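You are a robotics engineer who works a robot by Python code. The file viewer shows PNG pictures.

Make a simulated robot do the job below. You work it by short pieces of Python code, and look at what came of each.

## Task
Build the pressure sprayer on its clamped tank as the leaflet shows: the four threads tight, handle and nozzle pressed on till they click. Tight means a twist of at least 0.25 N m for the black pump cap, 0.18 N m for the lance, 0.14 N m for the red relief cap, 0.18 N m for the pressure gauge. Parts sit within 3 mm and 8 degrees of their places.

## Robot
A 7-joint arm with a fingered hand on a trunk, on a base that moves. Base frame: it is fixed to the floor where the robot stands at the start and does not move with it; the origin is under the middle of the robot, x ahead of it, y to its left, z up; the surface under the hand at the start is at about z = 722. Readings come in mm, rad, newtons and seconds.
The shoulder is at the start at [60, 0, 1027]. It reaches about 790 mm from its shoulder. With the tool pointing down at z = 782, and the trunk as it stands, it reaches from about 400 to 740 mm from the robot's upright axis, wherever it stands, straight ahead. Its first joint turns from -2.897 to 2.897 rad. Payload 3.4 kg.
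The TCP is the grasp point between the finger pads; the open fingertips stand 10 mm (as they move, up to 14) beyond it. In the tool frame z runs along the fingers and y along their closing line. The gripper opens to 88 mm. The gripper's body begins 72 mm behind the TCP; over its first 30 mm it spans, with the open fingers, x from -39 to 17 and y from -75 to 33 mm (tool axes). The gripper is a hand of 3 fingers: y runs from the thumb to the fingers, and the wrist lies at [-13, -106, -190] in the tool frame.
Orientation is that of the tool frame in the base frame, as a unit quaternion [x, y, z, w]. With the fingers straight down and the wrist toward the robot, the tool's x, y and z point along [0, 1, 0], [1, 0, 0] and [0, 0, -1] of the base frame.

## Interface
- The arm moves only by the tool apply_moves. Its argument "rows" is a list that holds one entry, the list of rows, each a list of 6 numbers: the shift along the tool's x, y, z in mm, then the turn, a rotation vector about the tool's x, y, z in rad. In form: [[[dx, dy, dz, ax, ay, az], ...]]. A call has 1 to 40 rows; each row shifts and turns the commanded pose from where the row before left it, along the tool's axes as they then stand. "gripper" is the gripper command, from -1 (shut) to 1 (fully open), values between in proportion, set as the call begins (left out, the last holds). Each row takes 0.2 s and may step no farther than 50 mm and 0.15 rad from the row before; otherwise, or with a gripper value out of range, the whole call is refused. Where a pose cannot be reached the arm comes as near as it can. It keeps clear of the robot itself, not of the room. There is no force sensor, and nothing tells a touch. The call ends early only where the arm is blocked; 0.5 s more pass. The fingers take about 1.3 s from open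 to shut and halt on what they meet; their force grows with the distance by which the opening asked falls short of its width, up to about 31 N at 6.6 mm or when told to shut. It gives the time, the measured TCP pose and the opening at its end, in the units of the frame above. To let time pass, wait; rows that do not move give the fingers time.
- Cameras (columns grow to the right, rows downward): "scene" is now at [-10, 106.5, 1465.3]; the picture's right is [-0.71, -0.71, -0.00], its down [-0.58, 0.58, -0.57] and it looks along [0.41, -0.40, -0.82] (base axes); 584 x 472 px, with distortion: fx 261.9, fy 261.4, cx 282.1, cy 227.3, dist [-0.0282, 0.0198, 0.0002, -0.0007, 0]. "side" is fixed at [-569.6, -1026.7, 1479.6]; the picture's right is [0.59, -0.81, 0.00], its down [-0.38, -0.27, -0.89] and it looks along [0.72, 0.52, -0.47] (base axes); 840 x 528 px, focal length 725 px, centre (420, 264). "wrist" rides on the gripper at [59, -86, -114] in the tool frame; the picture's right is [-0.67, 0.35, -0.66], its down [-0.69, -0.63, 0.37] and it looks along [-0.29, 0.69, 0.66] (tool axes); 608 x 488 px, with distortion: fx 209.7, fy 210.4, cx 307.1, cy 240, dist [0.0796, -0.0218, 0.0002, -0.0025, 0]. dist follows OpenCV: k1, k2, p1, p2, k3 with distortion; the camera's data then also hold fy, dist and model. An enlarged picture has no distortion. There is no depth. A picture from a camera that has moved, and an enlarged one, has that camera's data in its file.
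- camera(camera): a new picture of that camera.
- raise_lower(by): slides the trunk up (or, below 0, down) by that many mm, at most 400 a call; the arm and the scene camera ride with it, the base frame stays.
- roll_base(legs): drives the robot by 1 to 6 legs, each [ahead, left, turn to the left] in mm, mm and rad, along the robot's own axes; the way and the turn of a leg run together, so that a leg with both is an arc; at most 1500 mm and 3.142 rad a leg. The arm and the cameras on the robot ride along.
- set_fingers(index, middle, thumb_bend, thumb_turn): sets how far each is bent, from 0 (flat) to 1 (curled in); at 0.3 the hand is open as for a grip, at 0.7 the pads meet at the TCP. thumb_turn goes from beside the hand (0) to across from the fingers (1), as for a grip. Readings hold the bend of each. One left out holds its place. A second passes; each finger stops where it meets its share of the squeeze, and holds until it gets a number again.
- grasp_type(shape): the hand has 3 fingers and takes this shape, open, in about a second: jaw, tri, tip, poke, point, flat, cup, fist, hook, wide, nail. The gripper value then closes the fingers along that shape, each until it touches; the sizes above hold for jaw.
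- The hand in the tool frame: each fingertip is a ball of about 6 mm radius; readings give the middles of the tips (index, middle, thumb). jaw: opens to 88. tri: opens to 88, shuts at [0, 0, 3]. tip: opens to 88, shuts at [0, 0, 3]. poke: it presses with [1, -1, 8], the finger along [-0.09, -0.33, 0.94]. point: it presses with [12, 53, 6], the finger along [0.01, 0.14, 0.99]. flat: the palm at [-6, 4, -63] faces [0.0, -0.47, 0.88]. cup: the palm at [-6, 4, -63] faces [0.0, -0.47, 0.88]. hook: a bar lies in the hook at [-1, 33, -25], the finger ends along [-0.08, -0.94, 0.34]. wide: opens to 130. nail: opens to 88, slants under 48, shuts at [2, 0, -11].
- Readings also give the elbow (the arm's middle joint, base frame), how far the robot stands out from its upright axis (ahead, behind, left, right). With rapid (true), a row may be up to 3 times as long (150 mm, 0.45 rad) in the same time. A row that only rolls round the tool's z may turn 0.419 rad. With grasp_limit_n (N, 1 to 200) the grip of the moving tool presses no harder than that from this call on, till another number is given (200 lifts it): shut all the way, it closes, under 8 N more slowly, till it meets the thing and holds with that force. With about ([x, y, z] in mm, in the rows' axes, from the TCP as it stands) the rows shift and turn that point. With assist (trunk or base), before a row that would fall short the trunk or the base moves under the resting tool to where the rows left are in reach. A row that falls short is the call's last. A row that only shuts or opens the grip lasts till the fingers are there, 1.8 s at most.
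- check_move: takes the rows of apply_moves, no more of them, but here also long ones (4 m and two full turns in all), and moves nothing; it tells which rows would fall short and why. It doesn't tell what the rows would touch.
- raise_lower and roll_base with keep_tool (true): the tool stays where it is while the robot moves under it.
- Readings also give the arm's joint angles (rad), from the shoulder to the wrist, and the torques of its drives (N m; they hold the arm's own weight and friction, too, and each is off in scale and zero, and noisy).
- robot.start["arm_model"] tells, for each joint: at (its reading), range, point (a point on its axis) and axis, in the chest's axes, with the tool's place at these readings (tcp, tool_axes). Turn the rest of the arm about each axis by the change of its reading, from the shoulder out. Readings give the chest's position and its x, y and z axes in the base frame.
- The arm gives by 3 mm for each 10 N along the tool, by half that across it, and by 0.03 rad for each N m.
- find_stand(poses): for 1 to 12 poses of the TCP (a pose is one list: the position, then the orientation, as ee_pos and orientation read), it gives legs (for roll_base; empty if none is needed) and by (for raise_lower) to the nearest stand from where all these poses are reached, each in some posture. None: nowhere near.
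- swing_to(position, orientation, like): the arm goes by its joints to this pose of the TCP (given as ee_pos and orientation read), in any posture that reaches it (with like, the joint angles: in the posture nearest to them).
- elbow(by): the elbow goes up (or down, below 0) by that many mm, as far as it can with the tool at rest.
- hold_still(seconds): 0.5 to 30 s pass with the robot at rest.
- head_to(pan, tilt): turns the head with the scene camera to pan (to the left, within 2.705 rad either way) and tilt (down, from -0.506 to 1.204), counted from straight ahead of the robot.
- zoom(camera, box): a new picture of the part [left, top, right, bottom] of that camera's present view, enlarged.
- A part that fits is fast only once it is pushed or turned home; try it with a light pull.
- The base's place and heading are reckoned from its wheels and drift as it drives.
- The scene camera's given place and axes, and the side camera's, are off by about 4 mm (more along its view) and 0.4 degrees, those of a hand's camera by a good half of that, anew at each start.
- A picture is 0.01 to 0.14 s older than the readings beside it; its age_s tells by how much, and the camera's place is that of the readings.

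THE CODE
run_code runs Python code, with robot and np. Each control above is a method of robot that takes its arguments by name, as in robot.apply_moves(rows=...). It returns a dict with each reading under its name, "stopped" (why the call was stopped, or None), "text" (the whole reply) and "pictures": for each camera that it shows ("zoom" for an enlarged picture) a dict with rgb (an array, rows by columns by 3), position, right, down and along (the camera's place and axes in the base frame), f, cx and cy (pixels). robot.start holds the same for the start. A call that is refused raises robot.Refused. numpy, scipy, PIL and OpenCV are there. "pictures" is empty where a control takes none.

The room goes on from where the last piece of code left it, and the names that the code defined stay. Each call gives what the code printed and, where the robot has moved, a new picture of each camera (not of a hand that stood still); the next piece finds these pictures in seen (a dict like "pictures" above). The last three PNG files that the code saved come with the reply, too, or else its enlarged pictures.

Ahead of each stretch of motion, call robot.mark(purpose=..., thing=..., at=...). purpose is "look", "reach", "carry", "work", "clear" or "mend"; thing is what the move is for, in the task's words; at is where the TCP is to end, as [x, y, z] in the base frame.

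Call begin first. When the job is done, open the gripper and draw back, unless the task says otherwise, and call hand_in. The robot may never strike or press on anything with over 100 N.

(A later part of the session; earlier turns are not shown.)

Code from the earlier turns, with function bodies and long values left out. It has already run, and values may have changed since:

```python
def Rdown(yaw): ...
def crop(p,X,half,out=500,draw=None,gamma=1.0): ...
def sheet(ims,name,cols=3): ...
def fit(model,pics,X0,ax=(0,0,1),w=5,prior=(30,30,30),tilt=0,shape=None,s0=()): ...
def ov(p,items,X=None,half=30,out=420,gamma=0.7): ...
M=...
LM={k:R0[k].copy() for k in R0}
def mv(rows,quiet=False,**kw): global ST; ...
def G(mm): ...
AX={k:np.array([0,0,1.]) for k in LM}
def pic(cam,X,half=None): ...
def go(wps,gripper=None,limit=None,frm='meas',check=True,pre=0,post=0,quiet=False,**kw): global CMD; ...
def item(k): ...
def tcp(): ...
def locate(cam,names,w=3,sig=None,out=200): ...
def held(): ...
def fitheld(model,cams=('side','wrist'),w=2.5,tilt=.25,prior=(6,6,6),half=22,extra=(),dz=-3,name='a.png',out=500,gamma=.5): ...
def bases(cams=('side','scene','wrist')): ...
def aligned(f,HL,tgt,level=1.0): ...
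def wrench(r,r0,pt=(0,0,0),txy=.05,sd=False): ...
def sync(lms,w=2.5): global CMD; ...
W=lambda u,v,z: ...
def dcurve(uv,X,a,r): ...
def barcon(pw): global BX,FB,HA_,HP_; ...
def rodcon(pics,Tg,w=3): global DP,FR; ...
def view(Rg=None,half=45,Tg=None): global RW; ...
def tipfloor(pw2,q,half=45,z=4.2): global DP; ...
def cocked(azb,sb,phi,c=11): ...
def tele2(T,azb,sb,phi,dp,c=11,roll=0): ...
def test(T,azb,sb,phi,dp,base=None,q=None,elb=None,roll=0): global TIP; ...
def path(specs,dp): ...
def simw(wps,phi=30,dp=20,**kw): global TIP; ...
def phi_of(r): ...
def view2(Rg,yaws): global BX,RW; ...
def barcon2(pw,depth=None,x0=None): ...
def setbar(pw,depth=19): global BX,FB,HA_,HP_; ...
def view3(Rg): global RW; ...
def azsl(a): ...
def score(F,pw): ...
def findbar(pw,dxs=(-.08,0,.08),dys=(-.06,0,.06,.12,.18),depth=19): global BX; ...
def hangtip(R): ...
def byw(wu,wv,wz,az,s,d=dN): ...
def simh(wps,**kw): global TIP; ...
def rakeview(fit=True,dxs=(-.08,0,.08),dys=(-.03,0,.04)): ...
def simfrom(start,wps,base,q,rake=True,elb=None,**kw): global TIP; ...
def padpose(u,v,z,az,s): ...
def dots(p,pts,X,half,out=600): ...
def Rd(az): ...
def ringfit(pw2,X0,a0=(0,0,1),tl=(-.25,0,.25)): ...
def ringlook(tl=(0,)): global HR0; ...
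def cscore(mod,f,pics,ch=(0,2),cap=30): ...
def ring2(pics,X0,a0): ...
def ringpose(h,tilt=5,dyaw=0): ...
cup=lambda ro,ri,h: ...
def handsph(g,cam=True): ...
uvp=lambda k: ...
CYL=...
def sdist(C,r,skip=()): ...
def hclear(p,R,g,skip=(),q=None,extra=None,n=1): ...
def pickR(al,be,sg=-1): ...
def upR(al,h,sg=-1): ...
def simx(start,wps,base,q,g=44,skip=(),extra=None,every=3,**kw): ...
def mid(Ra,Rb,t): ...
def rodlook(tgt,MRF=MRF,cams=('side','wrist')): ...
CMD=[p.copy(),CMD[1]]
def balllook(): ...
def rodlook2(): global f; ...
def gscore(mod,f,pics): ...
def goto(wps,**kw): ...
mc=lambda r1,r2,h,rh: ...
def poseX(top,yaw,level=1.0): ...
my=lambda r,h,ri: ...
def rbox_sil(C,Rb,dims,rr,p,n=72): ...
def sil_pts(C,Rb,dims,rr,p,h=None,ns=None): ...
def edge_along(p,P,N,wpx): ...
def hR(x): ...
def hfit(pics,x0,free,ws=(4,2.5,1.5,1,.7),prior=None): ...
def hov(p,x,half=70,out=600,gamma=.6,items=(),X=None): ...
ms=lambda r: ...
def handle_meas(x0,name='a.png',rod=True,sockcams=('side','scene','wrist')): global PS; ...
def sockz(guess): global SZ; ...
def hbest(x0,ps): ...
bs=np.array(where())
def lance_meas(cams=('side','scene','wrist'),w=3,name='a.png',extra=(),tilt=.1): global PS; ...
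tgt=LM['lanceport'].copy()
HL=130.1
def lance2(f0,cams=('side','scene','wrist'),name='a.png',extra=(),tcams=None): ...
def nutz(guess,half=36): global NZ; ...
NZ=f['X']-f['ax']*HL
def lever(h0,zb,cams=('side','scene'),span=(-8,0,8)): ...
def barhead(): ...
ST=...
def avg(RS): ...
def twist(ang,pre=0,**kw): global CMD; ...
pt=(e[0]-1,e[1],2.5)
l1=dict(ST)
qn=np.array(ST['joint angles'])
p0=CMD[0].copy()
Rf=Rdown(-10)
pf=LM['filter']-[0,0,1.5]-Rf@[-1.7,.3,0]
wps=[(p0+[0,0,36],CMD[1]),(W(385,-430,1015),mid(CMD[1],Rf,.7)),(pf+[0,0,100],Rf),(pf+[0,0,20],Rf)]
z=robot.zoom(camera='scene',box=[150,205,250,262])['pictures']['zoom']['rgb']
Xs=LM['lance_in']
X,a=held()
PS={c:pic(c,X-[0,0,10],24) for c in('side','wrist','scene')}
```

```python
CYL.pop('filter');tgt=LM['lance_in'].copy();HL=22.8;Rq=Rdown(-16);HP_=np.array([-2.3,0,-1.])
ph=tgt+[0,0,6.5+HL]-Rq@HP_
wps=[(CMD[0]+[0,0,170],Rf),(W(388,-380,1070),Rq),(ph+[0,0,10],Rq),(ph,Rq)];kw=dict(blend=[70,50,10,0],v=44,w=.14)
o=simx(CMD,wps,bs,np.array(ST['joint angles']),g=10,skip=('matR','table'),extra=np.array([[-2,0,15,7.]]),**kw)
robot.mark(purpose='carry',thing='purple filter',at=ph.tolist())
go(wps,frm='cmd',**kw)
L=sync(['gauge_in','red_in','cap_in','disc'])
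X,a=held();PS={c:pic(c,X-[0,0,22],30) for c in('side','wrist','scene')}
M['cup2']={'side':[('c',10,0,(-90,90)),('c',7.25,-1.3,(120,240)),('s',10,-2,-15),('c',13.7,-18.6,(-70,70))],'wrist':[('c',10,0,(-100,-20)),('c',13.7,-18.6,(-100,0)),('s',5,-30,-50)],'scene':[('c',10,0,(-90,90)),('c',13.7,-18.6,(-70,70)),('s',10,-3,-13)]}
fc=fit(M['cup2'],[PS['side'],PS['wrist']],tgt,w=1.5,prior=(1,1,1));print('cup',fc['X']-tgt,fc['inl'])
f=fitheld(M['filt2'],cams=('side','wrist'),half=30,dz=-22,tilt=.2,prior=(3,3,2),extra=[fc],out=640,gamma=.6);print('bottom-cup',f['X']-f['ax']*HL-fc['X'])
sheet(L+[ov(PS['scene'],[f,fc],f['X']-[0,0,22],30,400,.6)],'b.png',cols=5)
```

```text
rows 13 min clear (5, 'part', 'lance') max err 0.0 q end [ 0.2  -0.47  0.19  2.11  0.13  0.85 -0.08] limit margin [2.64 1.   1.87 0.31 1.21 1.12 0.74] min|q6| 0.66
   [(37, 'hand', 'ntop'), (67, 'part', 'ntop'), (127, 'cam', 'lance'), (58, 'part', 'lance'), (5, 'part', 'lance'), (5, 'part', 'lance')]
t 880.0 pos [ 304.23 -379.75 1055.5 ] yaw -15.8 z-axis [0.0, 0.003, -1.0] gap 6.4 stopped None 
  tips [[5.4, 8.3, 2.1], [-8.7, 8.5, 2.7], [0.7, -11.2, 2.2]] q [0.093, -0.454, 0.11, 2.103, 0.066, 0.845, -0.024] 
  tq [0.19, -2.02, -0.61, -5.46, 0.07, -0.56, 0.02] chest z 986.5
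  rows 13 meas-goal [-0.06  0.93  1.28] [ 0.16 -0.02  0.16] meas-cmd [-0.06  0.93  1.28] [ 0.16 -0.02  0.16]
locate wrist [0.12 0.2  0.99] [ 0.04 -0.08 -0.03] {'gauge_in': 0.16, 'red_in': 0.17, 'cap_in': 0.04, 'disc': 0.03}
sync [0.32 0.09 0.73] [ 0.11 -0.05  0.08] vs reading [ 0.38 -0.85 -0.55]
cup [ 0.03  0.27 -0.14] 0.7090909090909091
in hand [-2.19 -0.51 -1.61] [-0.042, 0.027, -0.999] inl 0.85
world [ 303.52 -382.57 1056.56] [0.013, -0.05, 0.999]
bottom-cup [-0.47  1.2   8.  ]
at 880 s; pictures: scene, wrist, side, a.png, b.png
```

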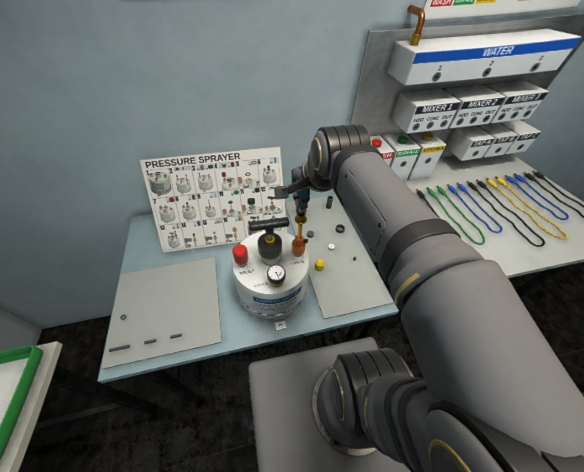

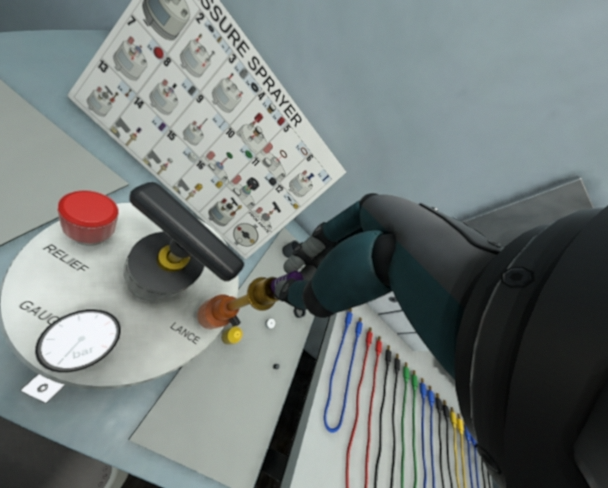

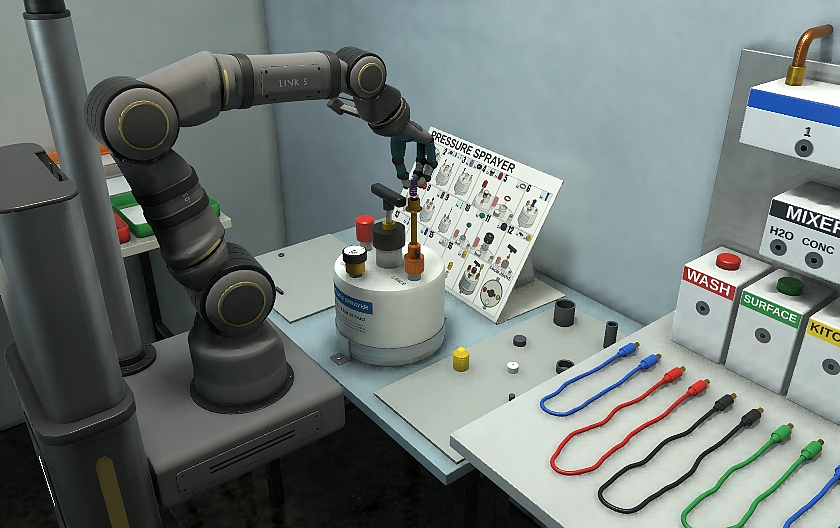

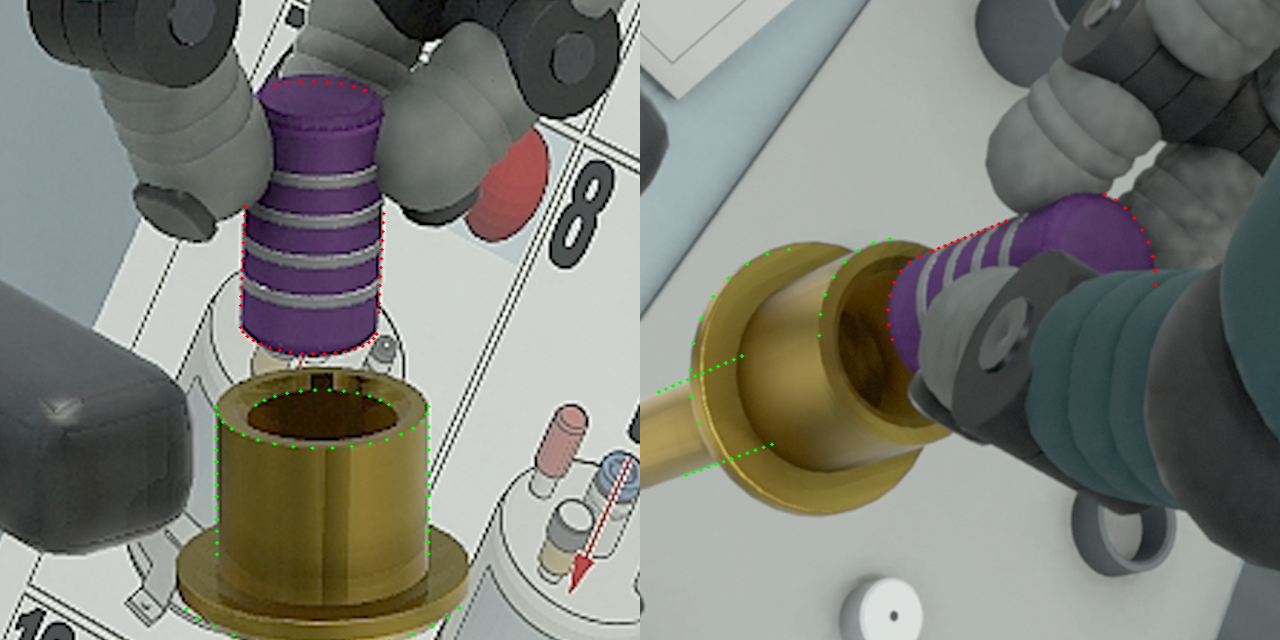

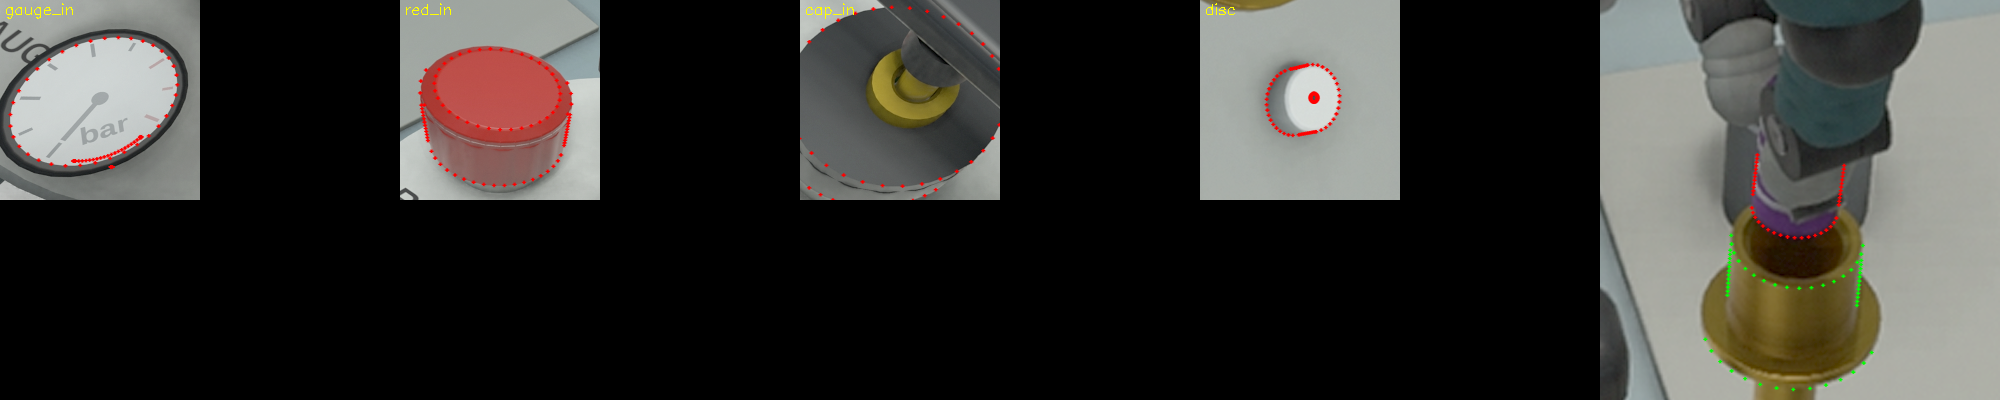

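```python
LM['lance_in']=fc['X'].copy();tgt=fc['X'].copy();M['lance_in']=M['cup2']
pa,Ra=aligned(f,HL,tgt+[0,0,2.5],.9);r_free=dict(ST)
robot.mark(purpose='carry',thing='purple filter',at=(pa-[0,0,13.5]).tolist())
go([(pa,Ra),(pa-[0,0,13.5],Ra)],frm='cmd',v=4.5,w=.03,blend=[1,0]);print(wrench(ST,r_free))
bases();locate('wrist',['gauge_in','red_in','cap_in','disc'],w=2.5);X,a=held();print(X-tgt,a)
PS={c:pic(c,tgt,26) for c in('side','wrist','scene')}
sheet([ov(PS[c],[dict(X=X,ax=a,model=M['filt2']),fc],tgt,26,560,.6) for c in PS],'a.png')
```

```text
t 881.6 pos [ 304.73 -379.65 1036.3 ] yaw -15.8 z-axis [0.01, -0.043, -0.999] gap 6.4 stopped None 
  tips [[5.4, 8.3, 2.1], [-8.7, 8.5, 2.7], [0.7, -11.2, 2.2]] q [0.105, -0.469, 0.147, 2.18, 0.026, 0.763, 0.003] 
  tq [0.13, -1.83, -0.22, -4.94, 0.02, -0.59, 0.11] chest z 986.5
  rows 7 meas-goal [-0.1   1.19  0.4 ] [0.12 0.14 0.16] meas-cmd [-0.1   1.19  0.4 ] [0.12 0.14 0.16]
[-0.91  0.03  1.44  0.02 -0.    0.1 ]
locate wrist [0.11 0.38 0.75] [ 0.05 -0.11 -0.01] {'gauge_in': 0.29, 'red_in': 0.17, 'cap_in': 0.11, 'disc': 0.03}
[ 0.05  0.19 11.82] [ 0. -0.  1.]
at 882 s; pictures: scene, wrist, side, a.png
```

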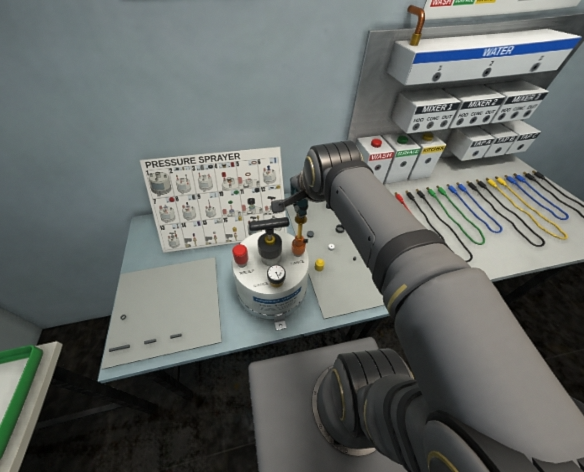

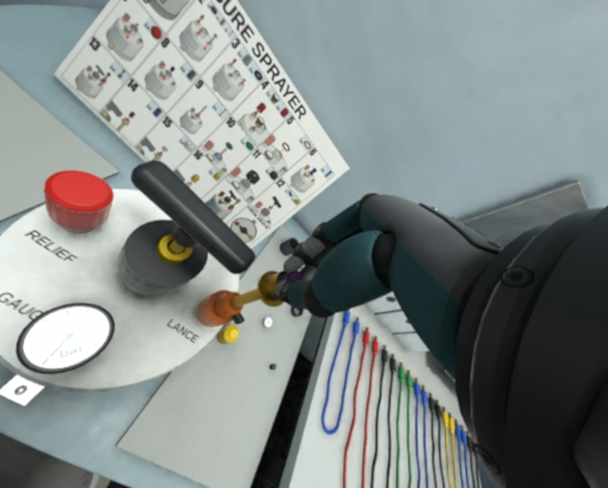

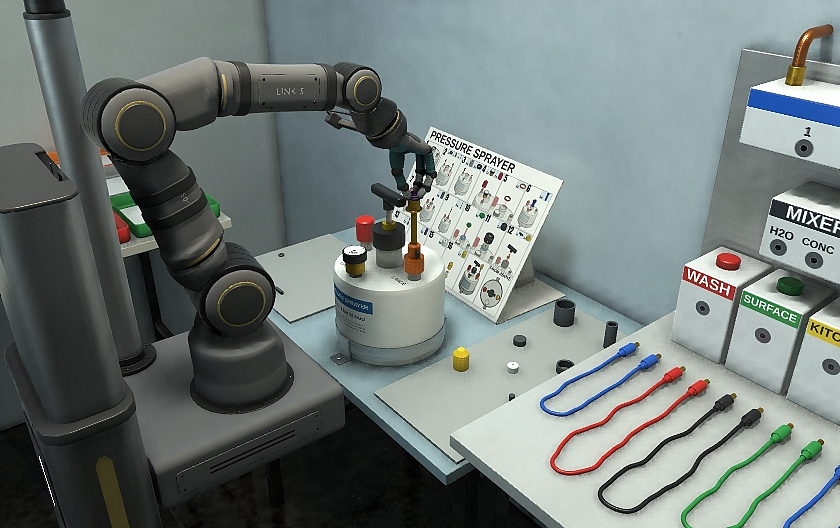

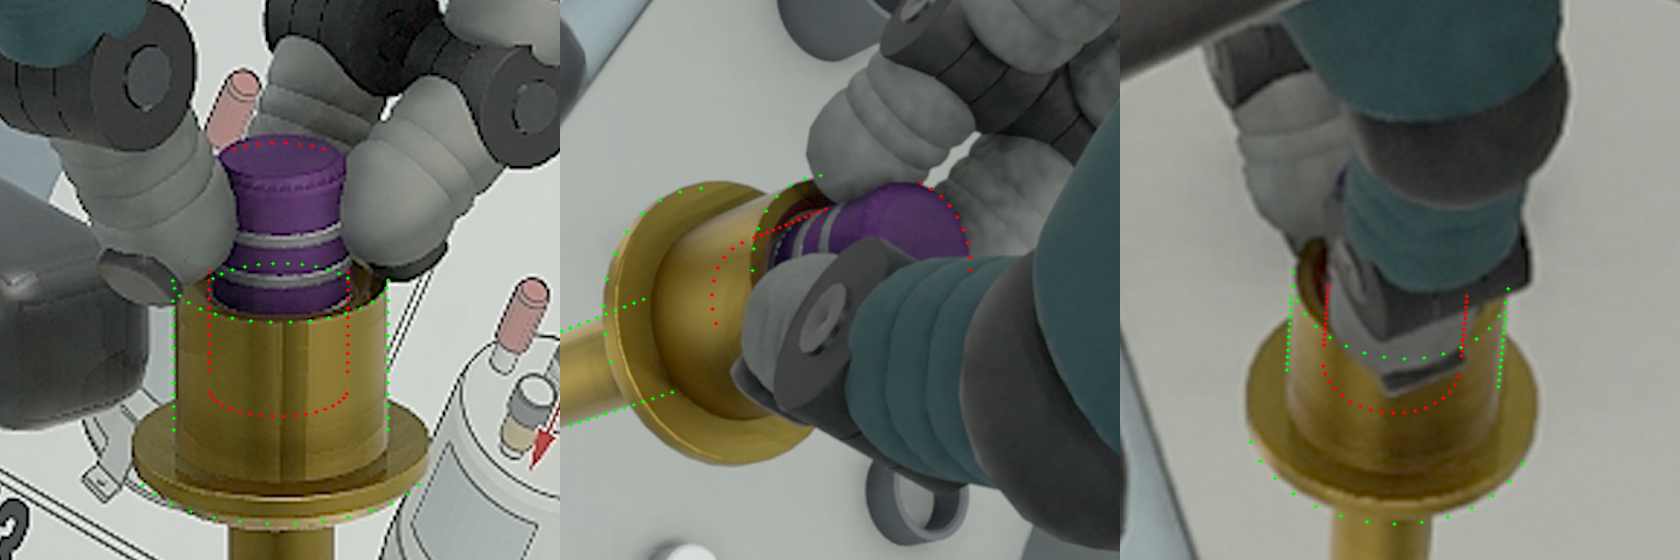

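```python
p0=CMD[0].copy();robot.mark(purpose='clear',thing='purple filter',at=(p0+[0,0,25]).tolist())
mv([[0.]*6],quiet=True,gripper=G(31),grasp_limit_n=200)
bases(('side','wrist'));locate('wrist',['gauge_in','red_in','cap_in','disc'],w=2.5);PS={c:pic(c,tgt,26) for c in('side','wrist')}
M['ftop']={'side':[('c',6.46,-.8,(100,260)),('s',6.46,-1.5,-4)],'wrist':[('c',6.46,-.8,(130,260))]}
ff=fit(M['ftop'],list(PS.values()),tgt+[0,0,5],w=3,prior=(1,1,4));print('filter top over rim',ff['X']-tgt,ff['inl'])
sheet([ov(PS[c],[ff,fc],tgt,24,560,.6) for c in PS],'a.png')
Rd=Rdown(-8);pd=np.r_[LM['disc'][:2],736.4]-Rd@[-1.7,.3,0];CYL['lance']=(392,-292,14,1032)
wps=[(p0+[0,0,26],CMD[1]),(W(450,-400,1020),Rd),(pd+[0,0,100],Rd),(pd+[0,0,18],Rd)];kw=dict(blend=[10,70,40,0],v=46,w=.14)
o=simx(CMD,wps,bs,np.array(ST['joint angles']),g=31,every=2,**kw);print(hclear(pd,Rd,31,q=(o[-1][2],bs),n=5))
```

```text
locate wrist [0.1  0.31 0.84] [ 0.04 -0.11 -0.01] {'gauge_in': 0.28, 'red_in': 0.19, 'cap_in': 0.12, 'disc': 0.03}
filter top over rim [0.   0.54 7.4 ] 0.9245283018867925
rows 11 min clear (12, 'tip', 'disc') max err 0.0 q end [ 0.43  0.57  0.02  2.    1.56  0.33 -2.04] limit margin [2.43 0.99 2.3  0.43 1.31 1.2  0.96] min|q6| 0.33
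   [(12, 'tip', 'lance'), (40, 'tip', 'lance'), (63, 'cam', 'lance'), (55, 'cam', 'lance'), (55, 'tip', 'disc'), (12, 'tip', 'disc'), (12, 'tip', 'disc')]
[(1, 'tip', 'matR'), (5, 'tip', 'disc'), (5, 'tip', 'table'), (44, 'fing', 'rhold'), (44, 'thumb', 'nozzle')]
at 883 s; pictures: scene, wrist, side, a.png
```

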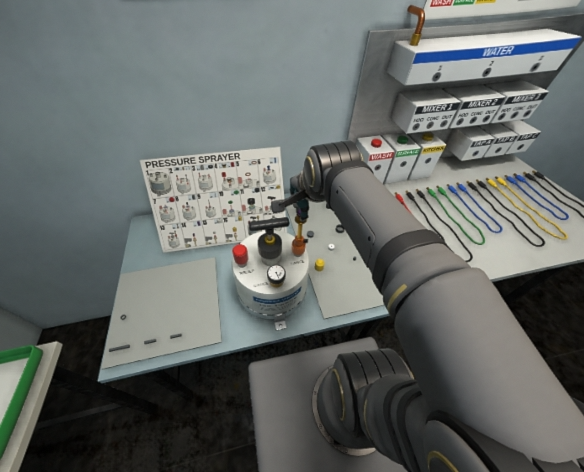

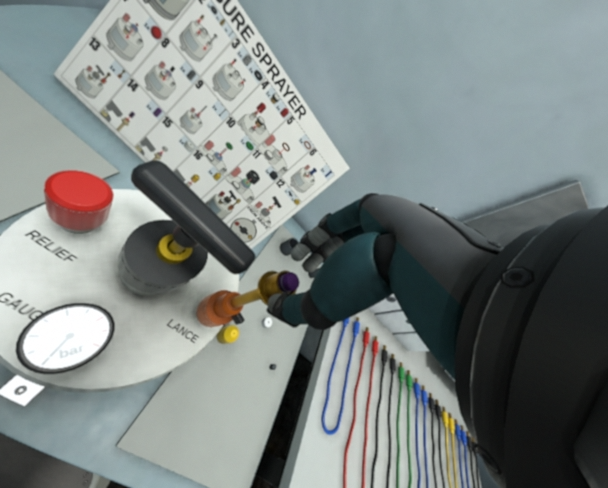

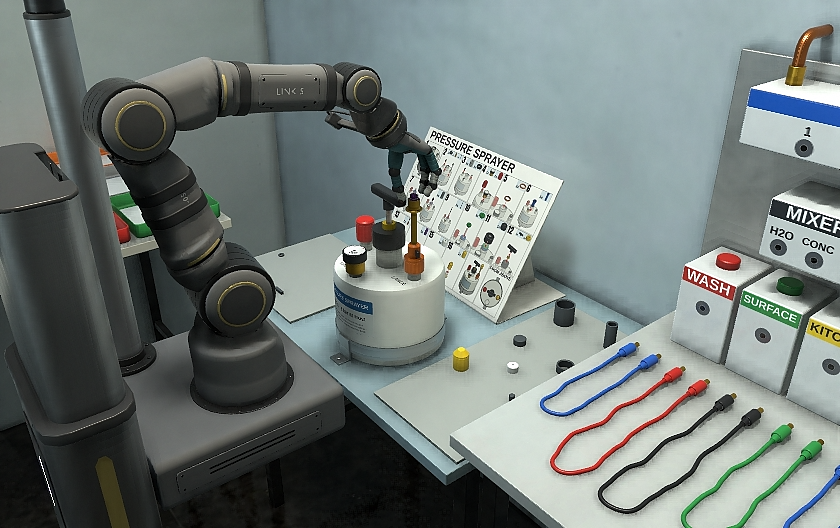

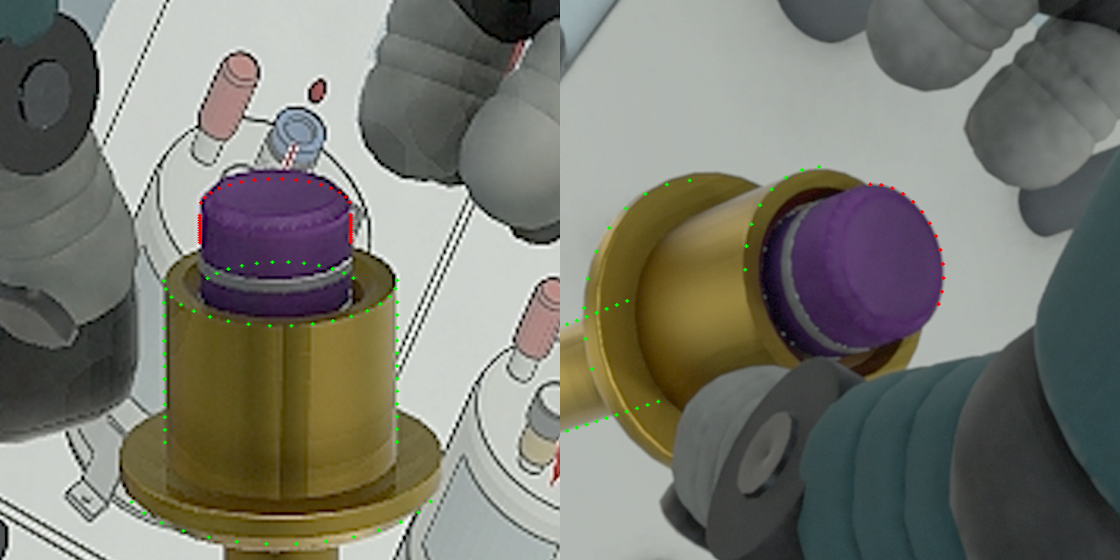

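```python
LM['filter_in']=ff['X'].copy();CYL['lance']=(392,-292,14,1034)
Rd=Rdown(0);pd=np.r_[LM['disc'][:2],736.4]-Rd@[-1.7,.3,0]
wps=[(p0+[0,0,26],CMD[1]),(W(455,-410,1020),mid(CMD[1],Rd,.8)),(pd+[0,0,100],Rd),(pd+[0,0,18],Rd)]
robot.mark(purpose='reach',thing='white disc',at=(pd+[0,0,18]).tolist())
go(wps,frm='cmd',**kw)
L=sync(['disc','nozzle','rhold','bhold'])
sheet(L+[ov(pic(c,LM['disc'],30),[item('disc')],LM['disc'],32,450,.8) for c in('wrist','side')],'a.png',cols=6)
```

```text
t 886.9 pos [ 358.69 -550.85  752.8 ] yaw 0.2 z-axis [-0.001, 0.001, -1.0] gap 30.7 stopped None 
  tips [[5.0, 21.2, 2.8], [-9.6, 22.1, 3.8], [1.0, -22.7, 3.0]] q [0.298, 0.606, -0.162, 1.955, 1.468, 0.497, -2.023] 
  tq [-0.31, -11.24, -0.68, -3.25, 0.14, 0.27, 0.1] chest z 986.5
  rows 12 meas-goal [-0.99  1.25 -1.6 ] [0.08 0.08 0.17] meas-cmd [-0.99  1.25 -1.6 ] [0.08 0.08 0.17]
locate wrist [ 0.51 -0.36  0.55] [ 0.01 -0.01 -0.2 ] {'disc': 0.48, 'nozzle': 0.06, 'rhold': 0.36, 'bhold': 0.02}
sync [-0.22  1.06 -1.54] [0.21 0.02 0.03] vs reading [ 0.77 -0.19  0.06]
at 887 s; pictures: scene, wrist, side
```

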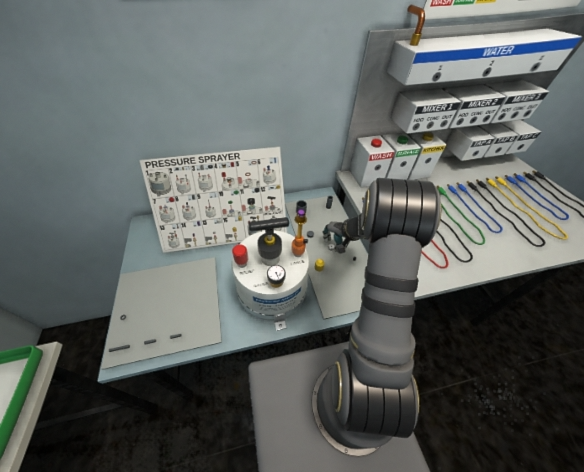

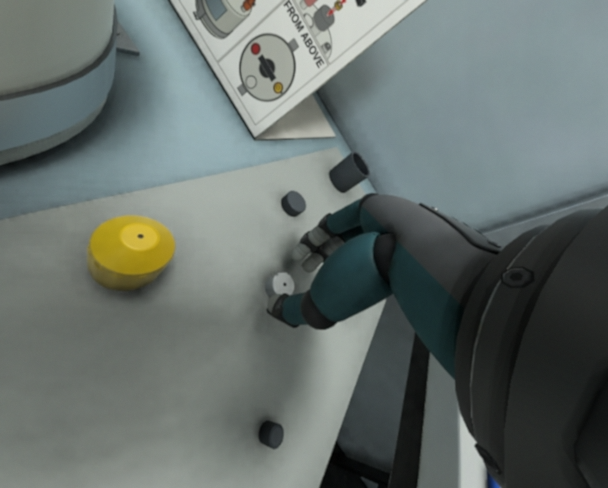

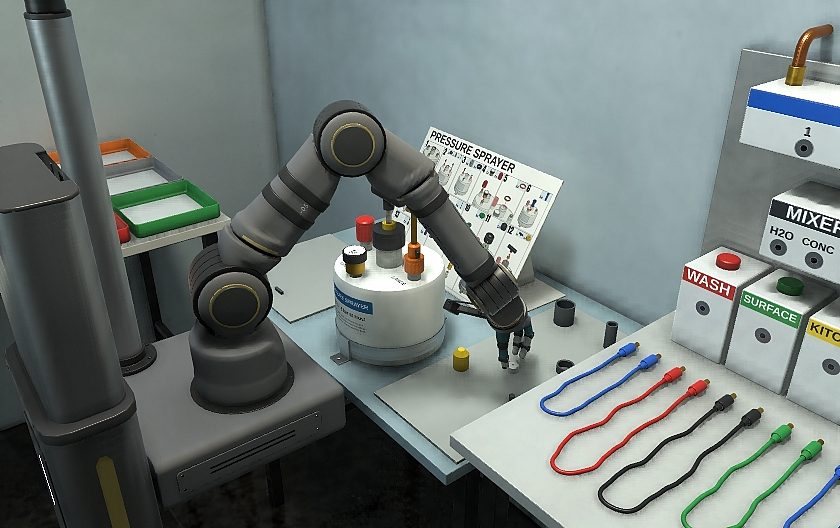

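```python
robot.mark(purpose='reach',thing='white disc',at=pd.tolist())
goto([(pd-[0,0,.3],Rd)],v=9,gripper=G(27.5))
mv([[0.]*6]*2,gripper=G(9),grasp_limit_n=4)
bases();locate('wrist',['nozzle','bhold'],w=2.5);p,R=tcp();HP_=R.T@(LM['disc']-p);HP_[:2]=(-1.8,0);HA_=np.array([0,0,-1.]);print(HP_)
M['disc2']={'side':[('c',1.3,0,'a'),('c',10,-.7,(140,220)),('c',10,-11.7,(-50,50))],'scene':[('c',1.3,0,'a'),('c',10,-11.7,(-70,70))],'wrist':[('c',1.3,0,'a'),('c',10,-11.7,(-85,-10)),('c',10,-.7,(160,200))]}
X,a=held();PS={c:pic(c,X-[0,0,5],24) for c in('side','wrist','scene')}
f=fitheld(M['disc2'],cams=('side','wrist'),half=24,dz=-5,tilt=.05,prior=(3,3,2),gamma=.9);print(f['X']-LM['disc'])
```

```text
t 888.1 pos [ 357.79 -551.25  736.2 ] yaw 0.2 z-axis [-0.003, 0.003, -1.0] gap 26.5 stopped None 
  tips [[4.5, 20.2, 4.7], [-8.9, 20.8, 3.7], [0.0, -19.8, 2.0]] q [0.318, 0.654, -0.143, 1.943, 1.534, 0.49, -2.101] 
  tq [0.43, -10.62, -0.1, -3.52, 0.27, 0.23, 0.03] chest z 986.5
  rows 4 meas-goal [-1.89  0.86  0.1 ] [0.16 0.16 0.17] meas-cmd [-1.89  0.86  0.1 ] [0.16 0.16 0.17]
t 889.4 pos [ 357.99 -551.25  736.3 ] yaw 0.2 z-axis [-0.001, 0.001, -1.0] gap 12.3 stopped None 
  tips [[5.6, 10.3, 2.7], [-9.1, 12.3, 3.8], [0.2, -13.8, 2.9]] q [0.318, 0.654, -0.143, 1.943, 1.534, 0.49, -2.101] 
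  tq [0.18, -11.09, -0.32, -3.3, 0.2, 0.27, 0.06] chest z 986.5
locate wrist [ 1.17 -0.43  0.99] [ 0.07 -0.02 -0.08] {'nozzle': 0.13, 'bhold': 0.06}
[-1.8   0.   -1.38]
in hand [-2.41 -0.56 -2.1 ] [-0.003, 0.027, -1.0] inl 0.66
world [ 358.69 -554.55  738.63] [0.028, -0.005, 1.0]
[-1.29 -0.75  0.72]
at 889 s; pictures: scene, wrist, side, a.png
```

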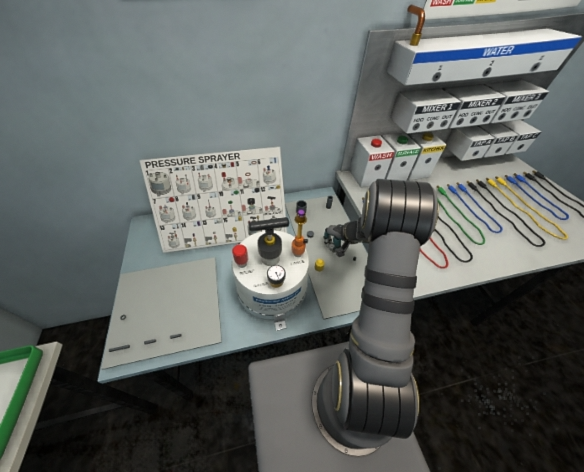

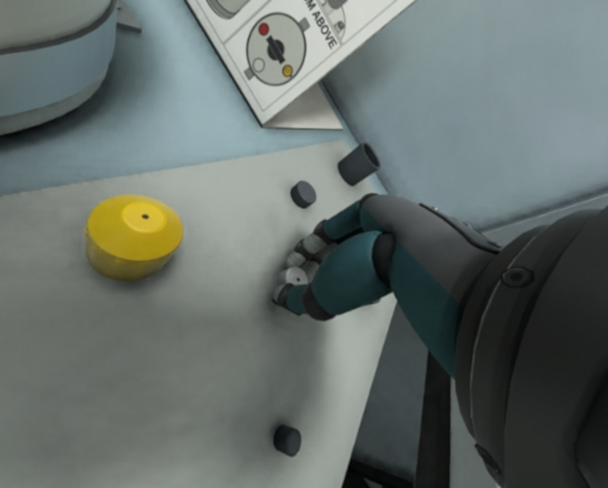

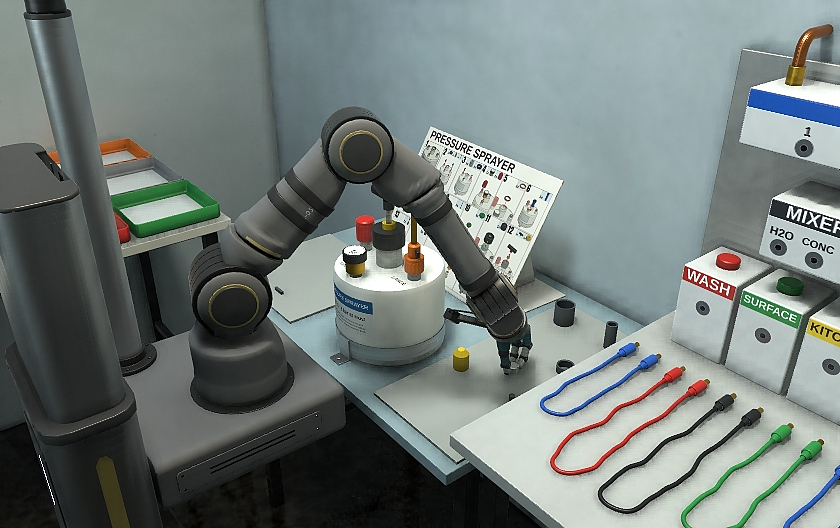

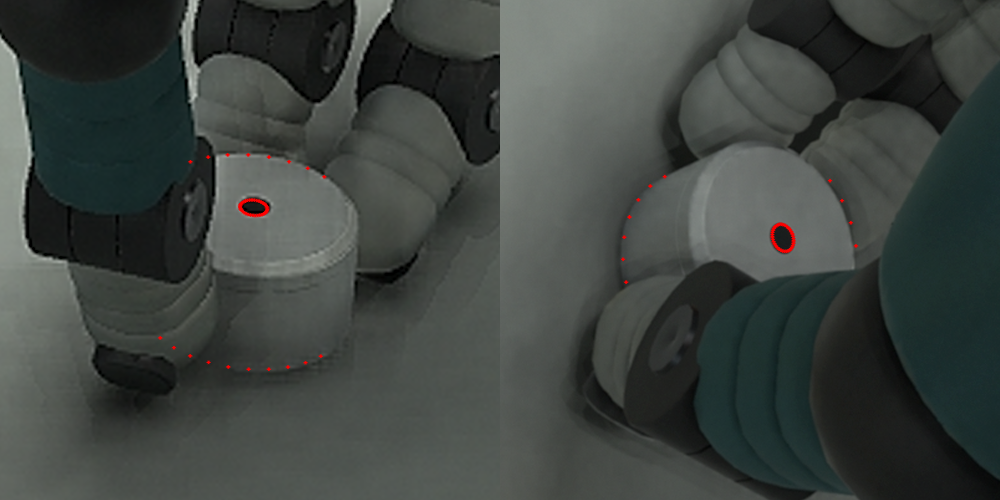

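```python
CYL.pop('disc');HL=11.7;Rq=Rdown(-40);HA_=np.array([0,0,-1.])
ph=np.r_[tgt[:2],LM['filter_in'][2]+6.5+HL]-Rq@HP_
wps=[(CMD[0]+[0,0,200],Rd),(W(430,-365,1068),mid(Rd,Rq,.8)),(ph+[0,0,10],Rq),(ph,Rq)];kw=dict(blend=[70,45,10,0],v=44,w=.14)
o=simx(CMD,wps,bs,np.array(ST['joint angles']),g=14,skip=('matR','table'),extra=np.array([[-2,0,3,10.]]),every=2,**kw)
robot.mark(purpose='carry',thing='white disc',at=ph.tolist())
go(wps,frm='cmd',**kw)
L=sync(['gauge_in','red_in','nozzle','bhold'])
X,a=held();PS={c:pic(c,X-[0,0,18],28) for c in('side','wrist','scene')}
fc=fit(M['cup2'],[PS['side'],PS['wrist']],tgt,w=1.5,prior=(1,1,1));print('cup',fc['X']-tgt,fc['inl'])
M['disc2']['side']=[('c',1.3,0,'a'),('c',10,-.7,(140,220)),('c',10,-11.7,(-60,60)),('c',9.3,0,(-40,40))]
f=fitheld(M['disc2'],cams=('side','wrist'),half=27,dz=-18,tilt=.15,prior=(3,3,2),extra=[fc],out=640,gamma=.8);print('bottom-cup',f['X']-f['ax']*HL-fc['X'])
sheet(L,'b.png',cols=5)
```

```text
rows 13 min clear (2, 'part', 'lance') max err 0.0 q end [ 0.18 -0.44  0.31  2.1  -0.23  0.92  0.64] limit margin [2.56 1.02 2.17 0.47 1.37 1.07 0.95] min|q6| 0.49
   [(53, 'thumb', 'nozzle'), (76, 'tip', 'nozzle'), (77, 'cam', 'lance'), (62, 'cam', 'lance'), (72, 'thumb', 'lance'), (22, 'tip', 'lance'), (2, 'part', 'lance'), (2, 'part', 'lance')]
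t 893.2 pos [ 306.22 -380.56 1050.4 ] yaw -40.0 z-axis [-0.005, -0.003, -1.0] gap 11.5 stopped None 
  tips [[5.6, 10.3, 2.7], [-9.8, 12.8, 4.8], [0.2, -13.8, 2.9]] q [0.045, -0.414, 0.22, 2.08, -0.312, 0.941, 0.698] 
  tq [0.36, -2.3, -0.46, -5.39, -0.23, -0.46, 0.05] chest z 986.5
  rows 13 meas-goal [0.56 0.58 1.11] [-0.14  0.31 -0.  ] meas-cmd [0.56 0.58 1.11] [-0.14  0.31 -0.  ]
locate wrist [0.31 0.53 0.05] [ 0.08 -0.02 -0.06] {'gauge_in': 0.13, 'nozzle': 2.63, 'bhold': 0.16}
sync [-0.15  0.23  1.07] [-0.13  0.32 -0.1 ] vs reading [-0.71 -0.35 -0.04]
cup [-0.09 -0.05  0.15] 0.7090909090909091
in hand [-3.32 -0.43 -2.29] [-0.04, 0.039, -0.998] inl 0.67
world [ 303.06 -383.17 1052.67] [0.01, -0.053, 0.999]
bottom-cup [-0.65  0.13 15.05]
at 893 s; pictures: scene, wrist, side, a.png, b.png
```

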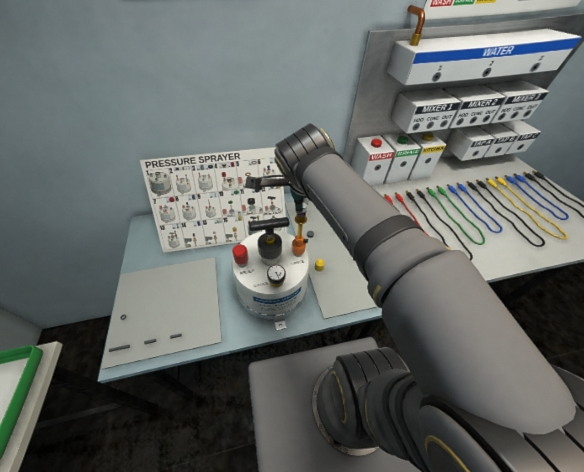

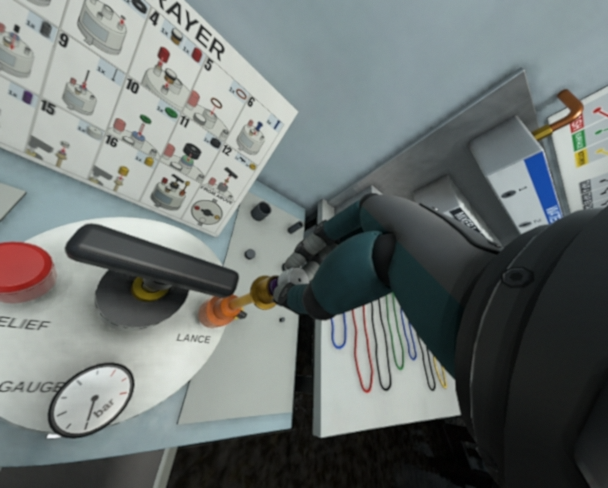

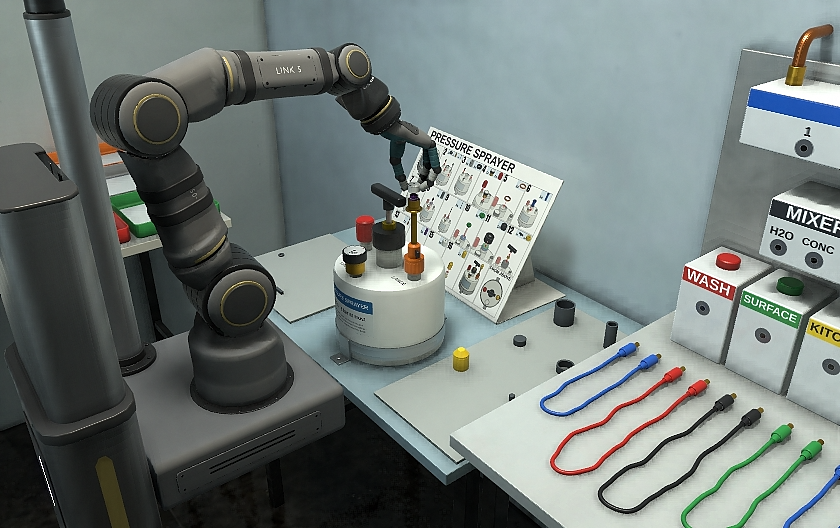

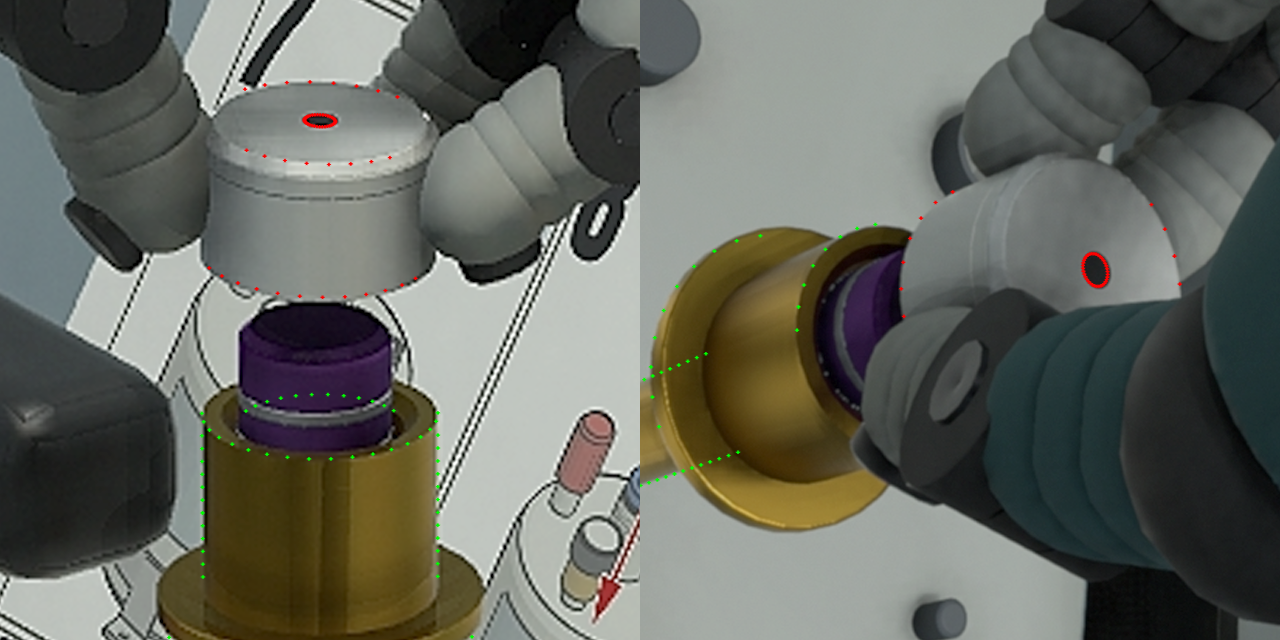

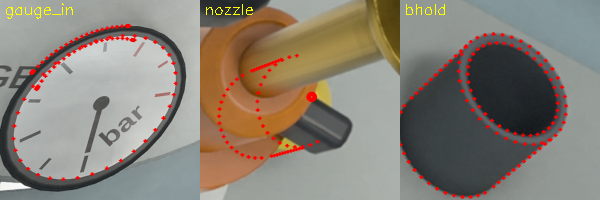

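```python
pa,Ra=aligned(f,HL,fc['X']+[0,.25,10],.85);r_free=dict(ST)
robot.mark(purpose='carry',thing='white disc',at=(pa-[0,0,9.8]).tolist())
go([(pa,Ra),(pa-[0,0,9.8],Ra)],frm='cmd',v=3.5,w=.03,blend=[1,0]);print(wrench(ST,r_free))
bases();locate('wrist',['gauge_in','bhold'],w=2.5);X,a=held();print(X-tgt,a)
PS={c:pic(c,tgt+[0,0,3],26) for c in('side','wrist','scene')}
f=fitheld(M['disc2'],cams=('side','wrist'),half=25,dz=-10,tilt=.15,prior=(3,3,2),extra=[fc],out=640,gamma=.8);print('bottom-cup',f['X']-f['ax']*HL-fc['X'])
```

```text
t 894.8 pos [ 307.02 -381.46 1036.8 ] yaw -40.1 z-axis [0.007, -0.039, -0.999] gap 11.5 stopped None 
  tips [[5.6, 10.3, 2.7], [-9.8, 12.8, 4.8], [0.2, -13.8, 2.9]] q [0.063, -0.424, 0.258, 2.142, -0.363, 0.88, 0.752] 
  tq [0.19, -2.1, -0.31, -4.86, -0.24, -0.46, 0.1] chest z 986.5
  rows 7 meas-goal [ 0.93 -1.09  1.35] [ 0.38  0.07 -0.11] meas-cmd [ 0.93 -1.09  1.35] [ 0.38  0.07 -0.11]
[-0.6   0.12  1.24  0.02  0.    0.05]
locate wrist [ 0.03  0.07 -0.14] [ 0.01 -0.02 -0.01] {'gauge_in': 0.02, 'bhold': 0.02}
[ 0.69 -0.98 13.48] [-0.   -0.02  1.  ]
in hand [-3.66 -0.17 -1.82] [-0.042, 0.035, -0.999] inl 0.59
world [ 304.35 -384.06 1038.82] [-0.007, -0.016, 1.0]
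bottom-cup [ 0.83 -1.2   1.19]
at 895 s; pictures: scene, wrist, side, a.png
```

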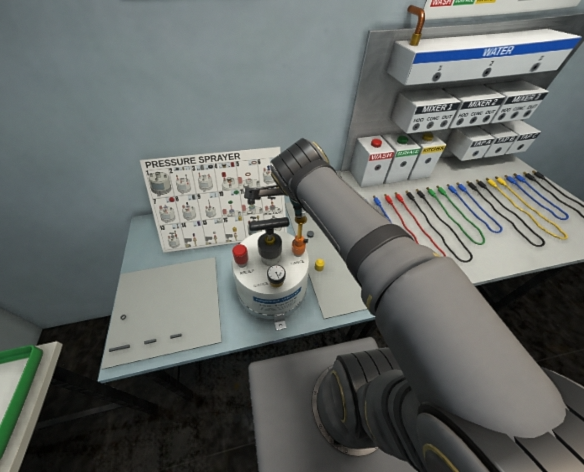

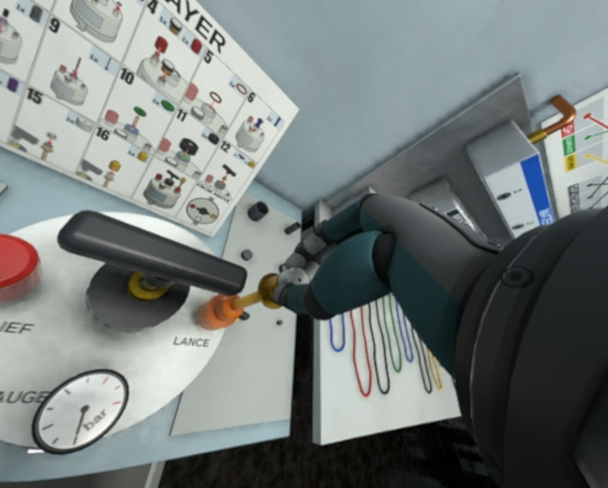

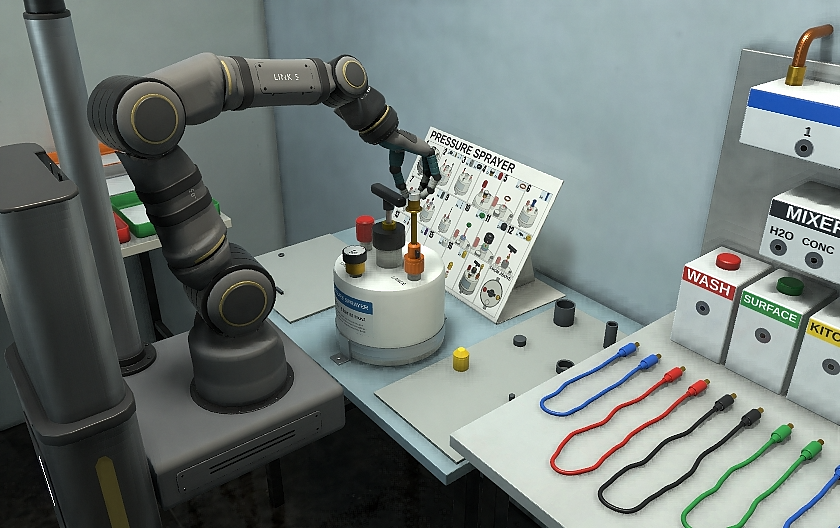

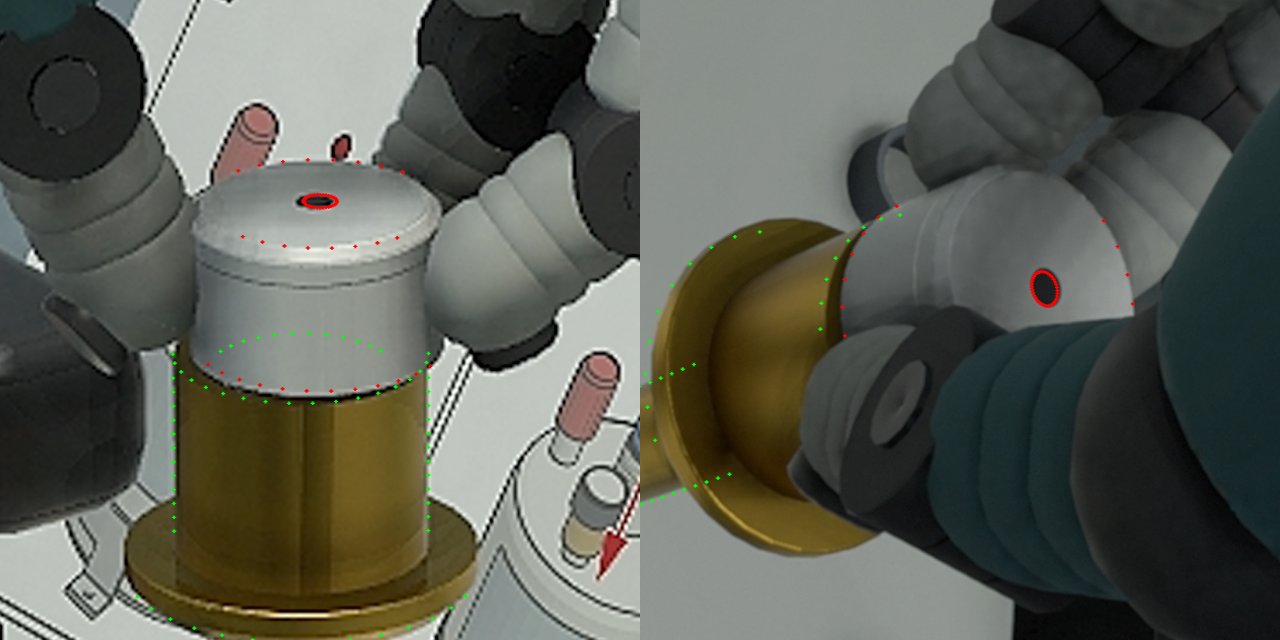

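```python
go([(CMD[0]+[-.75,1.05,-.8],CMD[1])],frm='cmd',v=2);print(wrench(ST,r_free))
bases();locate('wrist',['gauge_in','bhold'],w=2.5)
PS={c:pic(c,tgt+[0,0,3],26) for c in('side','wrist')}
fc=fit({'side':[('s',10,-3,-15),('c',13.7,-18.6,(-70,70))],'wrist':[('c',13.7,-18.6,(-100,0)),('s',5,-30,-50)]},list(PS.values()),tgt,w=1.5,prior=(1,1,.3));print('cup',fc['X']-tgt)
f=fitheld(M['disc2'],cams=('side','wrist'),half=25,dz=-10,tilt=.15,prior=(3,3,2),extra=[fc],out=640,gamma=.8);print('bottom-cup',f['X']-f['ax']*HL-fc['X'])
```

```text
t 895.5 pos [ 306.73 -379.76 1034.9 ] yaw -40.1 z-axis [0.007, -0.039, -0.999] gap 11.5 stopped None 
  tips [[5.6, 10.3, 2.7], [-9.8, 12.8, 4.8], [0.2, -13.8, 2.9]] q [0.061, -0.426, 0.26, 2.145, -0.363, 0.88, 0.756] 
  tq [0.18, -2.89, -0.31, -4.65, -0.22, -0.39, 0.11] chest z 986.5
  rows 3 meas-goal [ 1.39 -0.44  0.25] [ 0.38  0.07 -0.11] meas-cmd [ 1.39 -0.44  0.25] [ 0.38  0.07 -0.11]
[ 0.13 -0.17  0.88  0.02  0.01  0.07]
locate wrist [ 0.64  0.3  -0.11] [-0.03 -0.08  0.05] {'gauge_in': 0.08, 'bhold': 0.03}
cup [0.06 0.02 0.29]
in hand [-3.53 -0.3  -2.34] [-0.041, 0.042, -0.998] inl 0.65
world [ 303.81 -382.77 1037.89] [-0.001, -0.018, 1.0]
bottom-cup [0.07 0.06 0.11]
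at 896 s; pictures: scene, wrist, side, a.png
```

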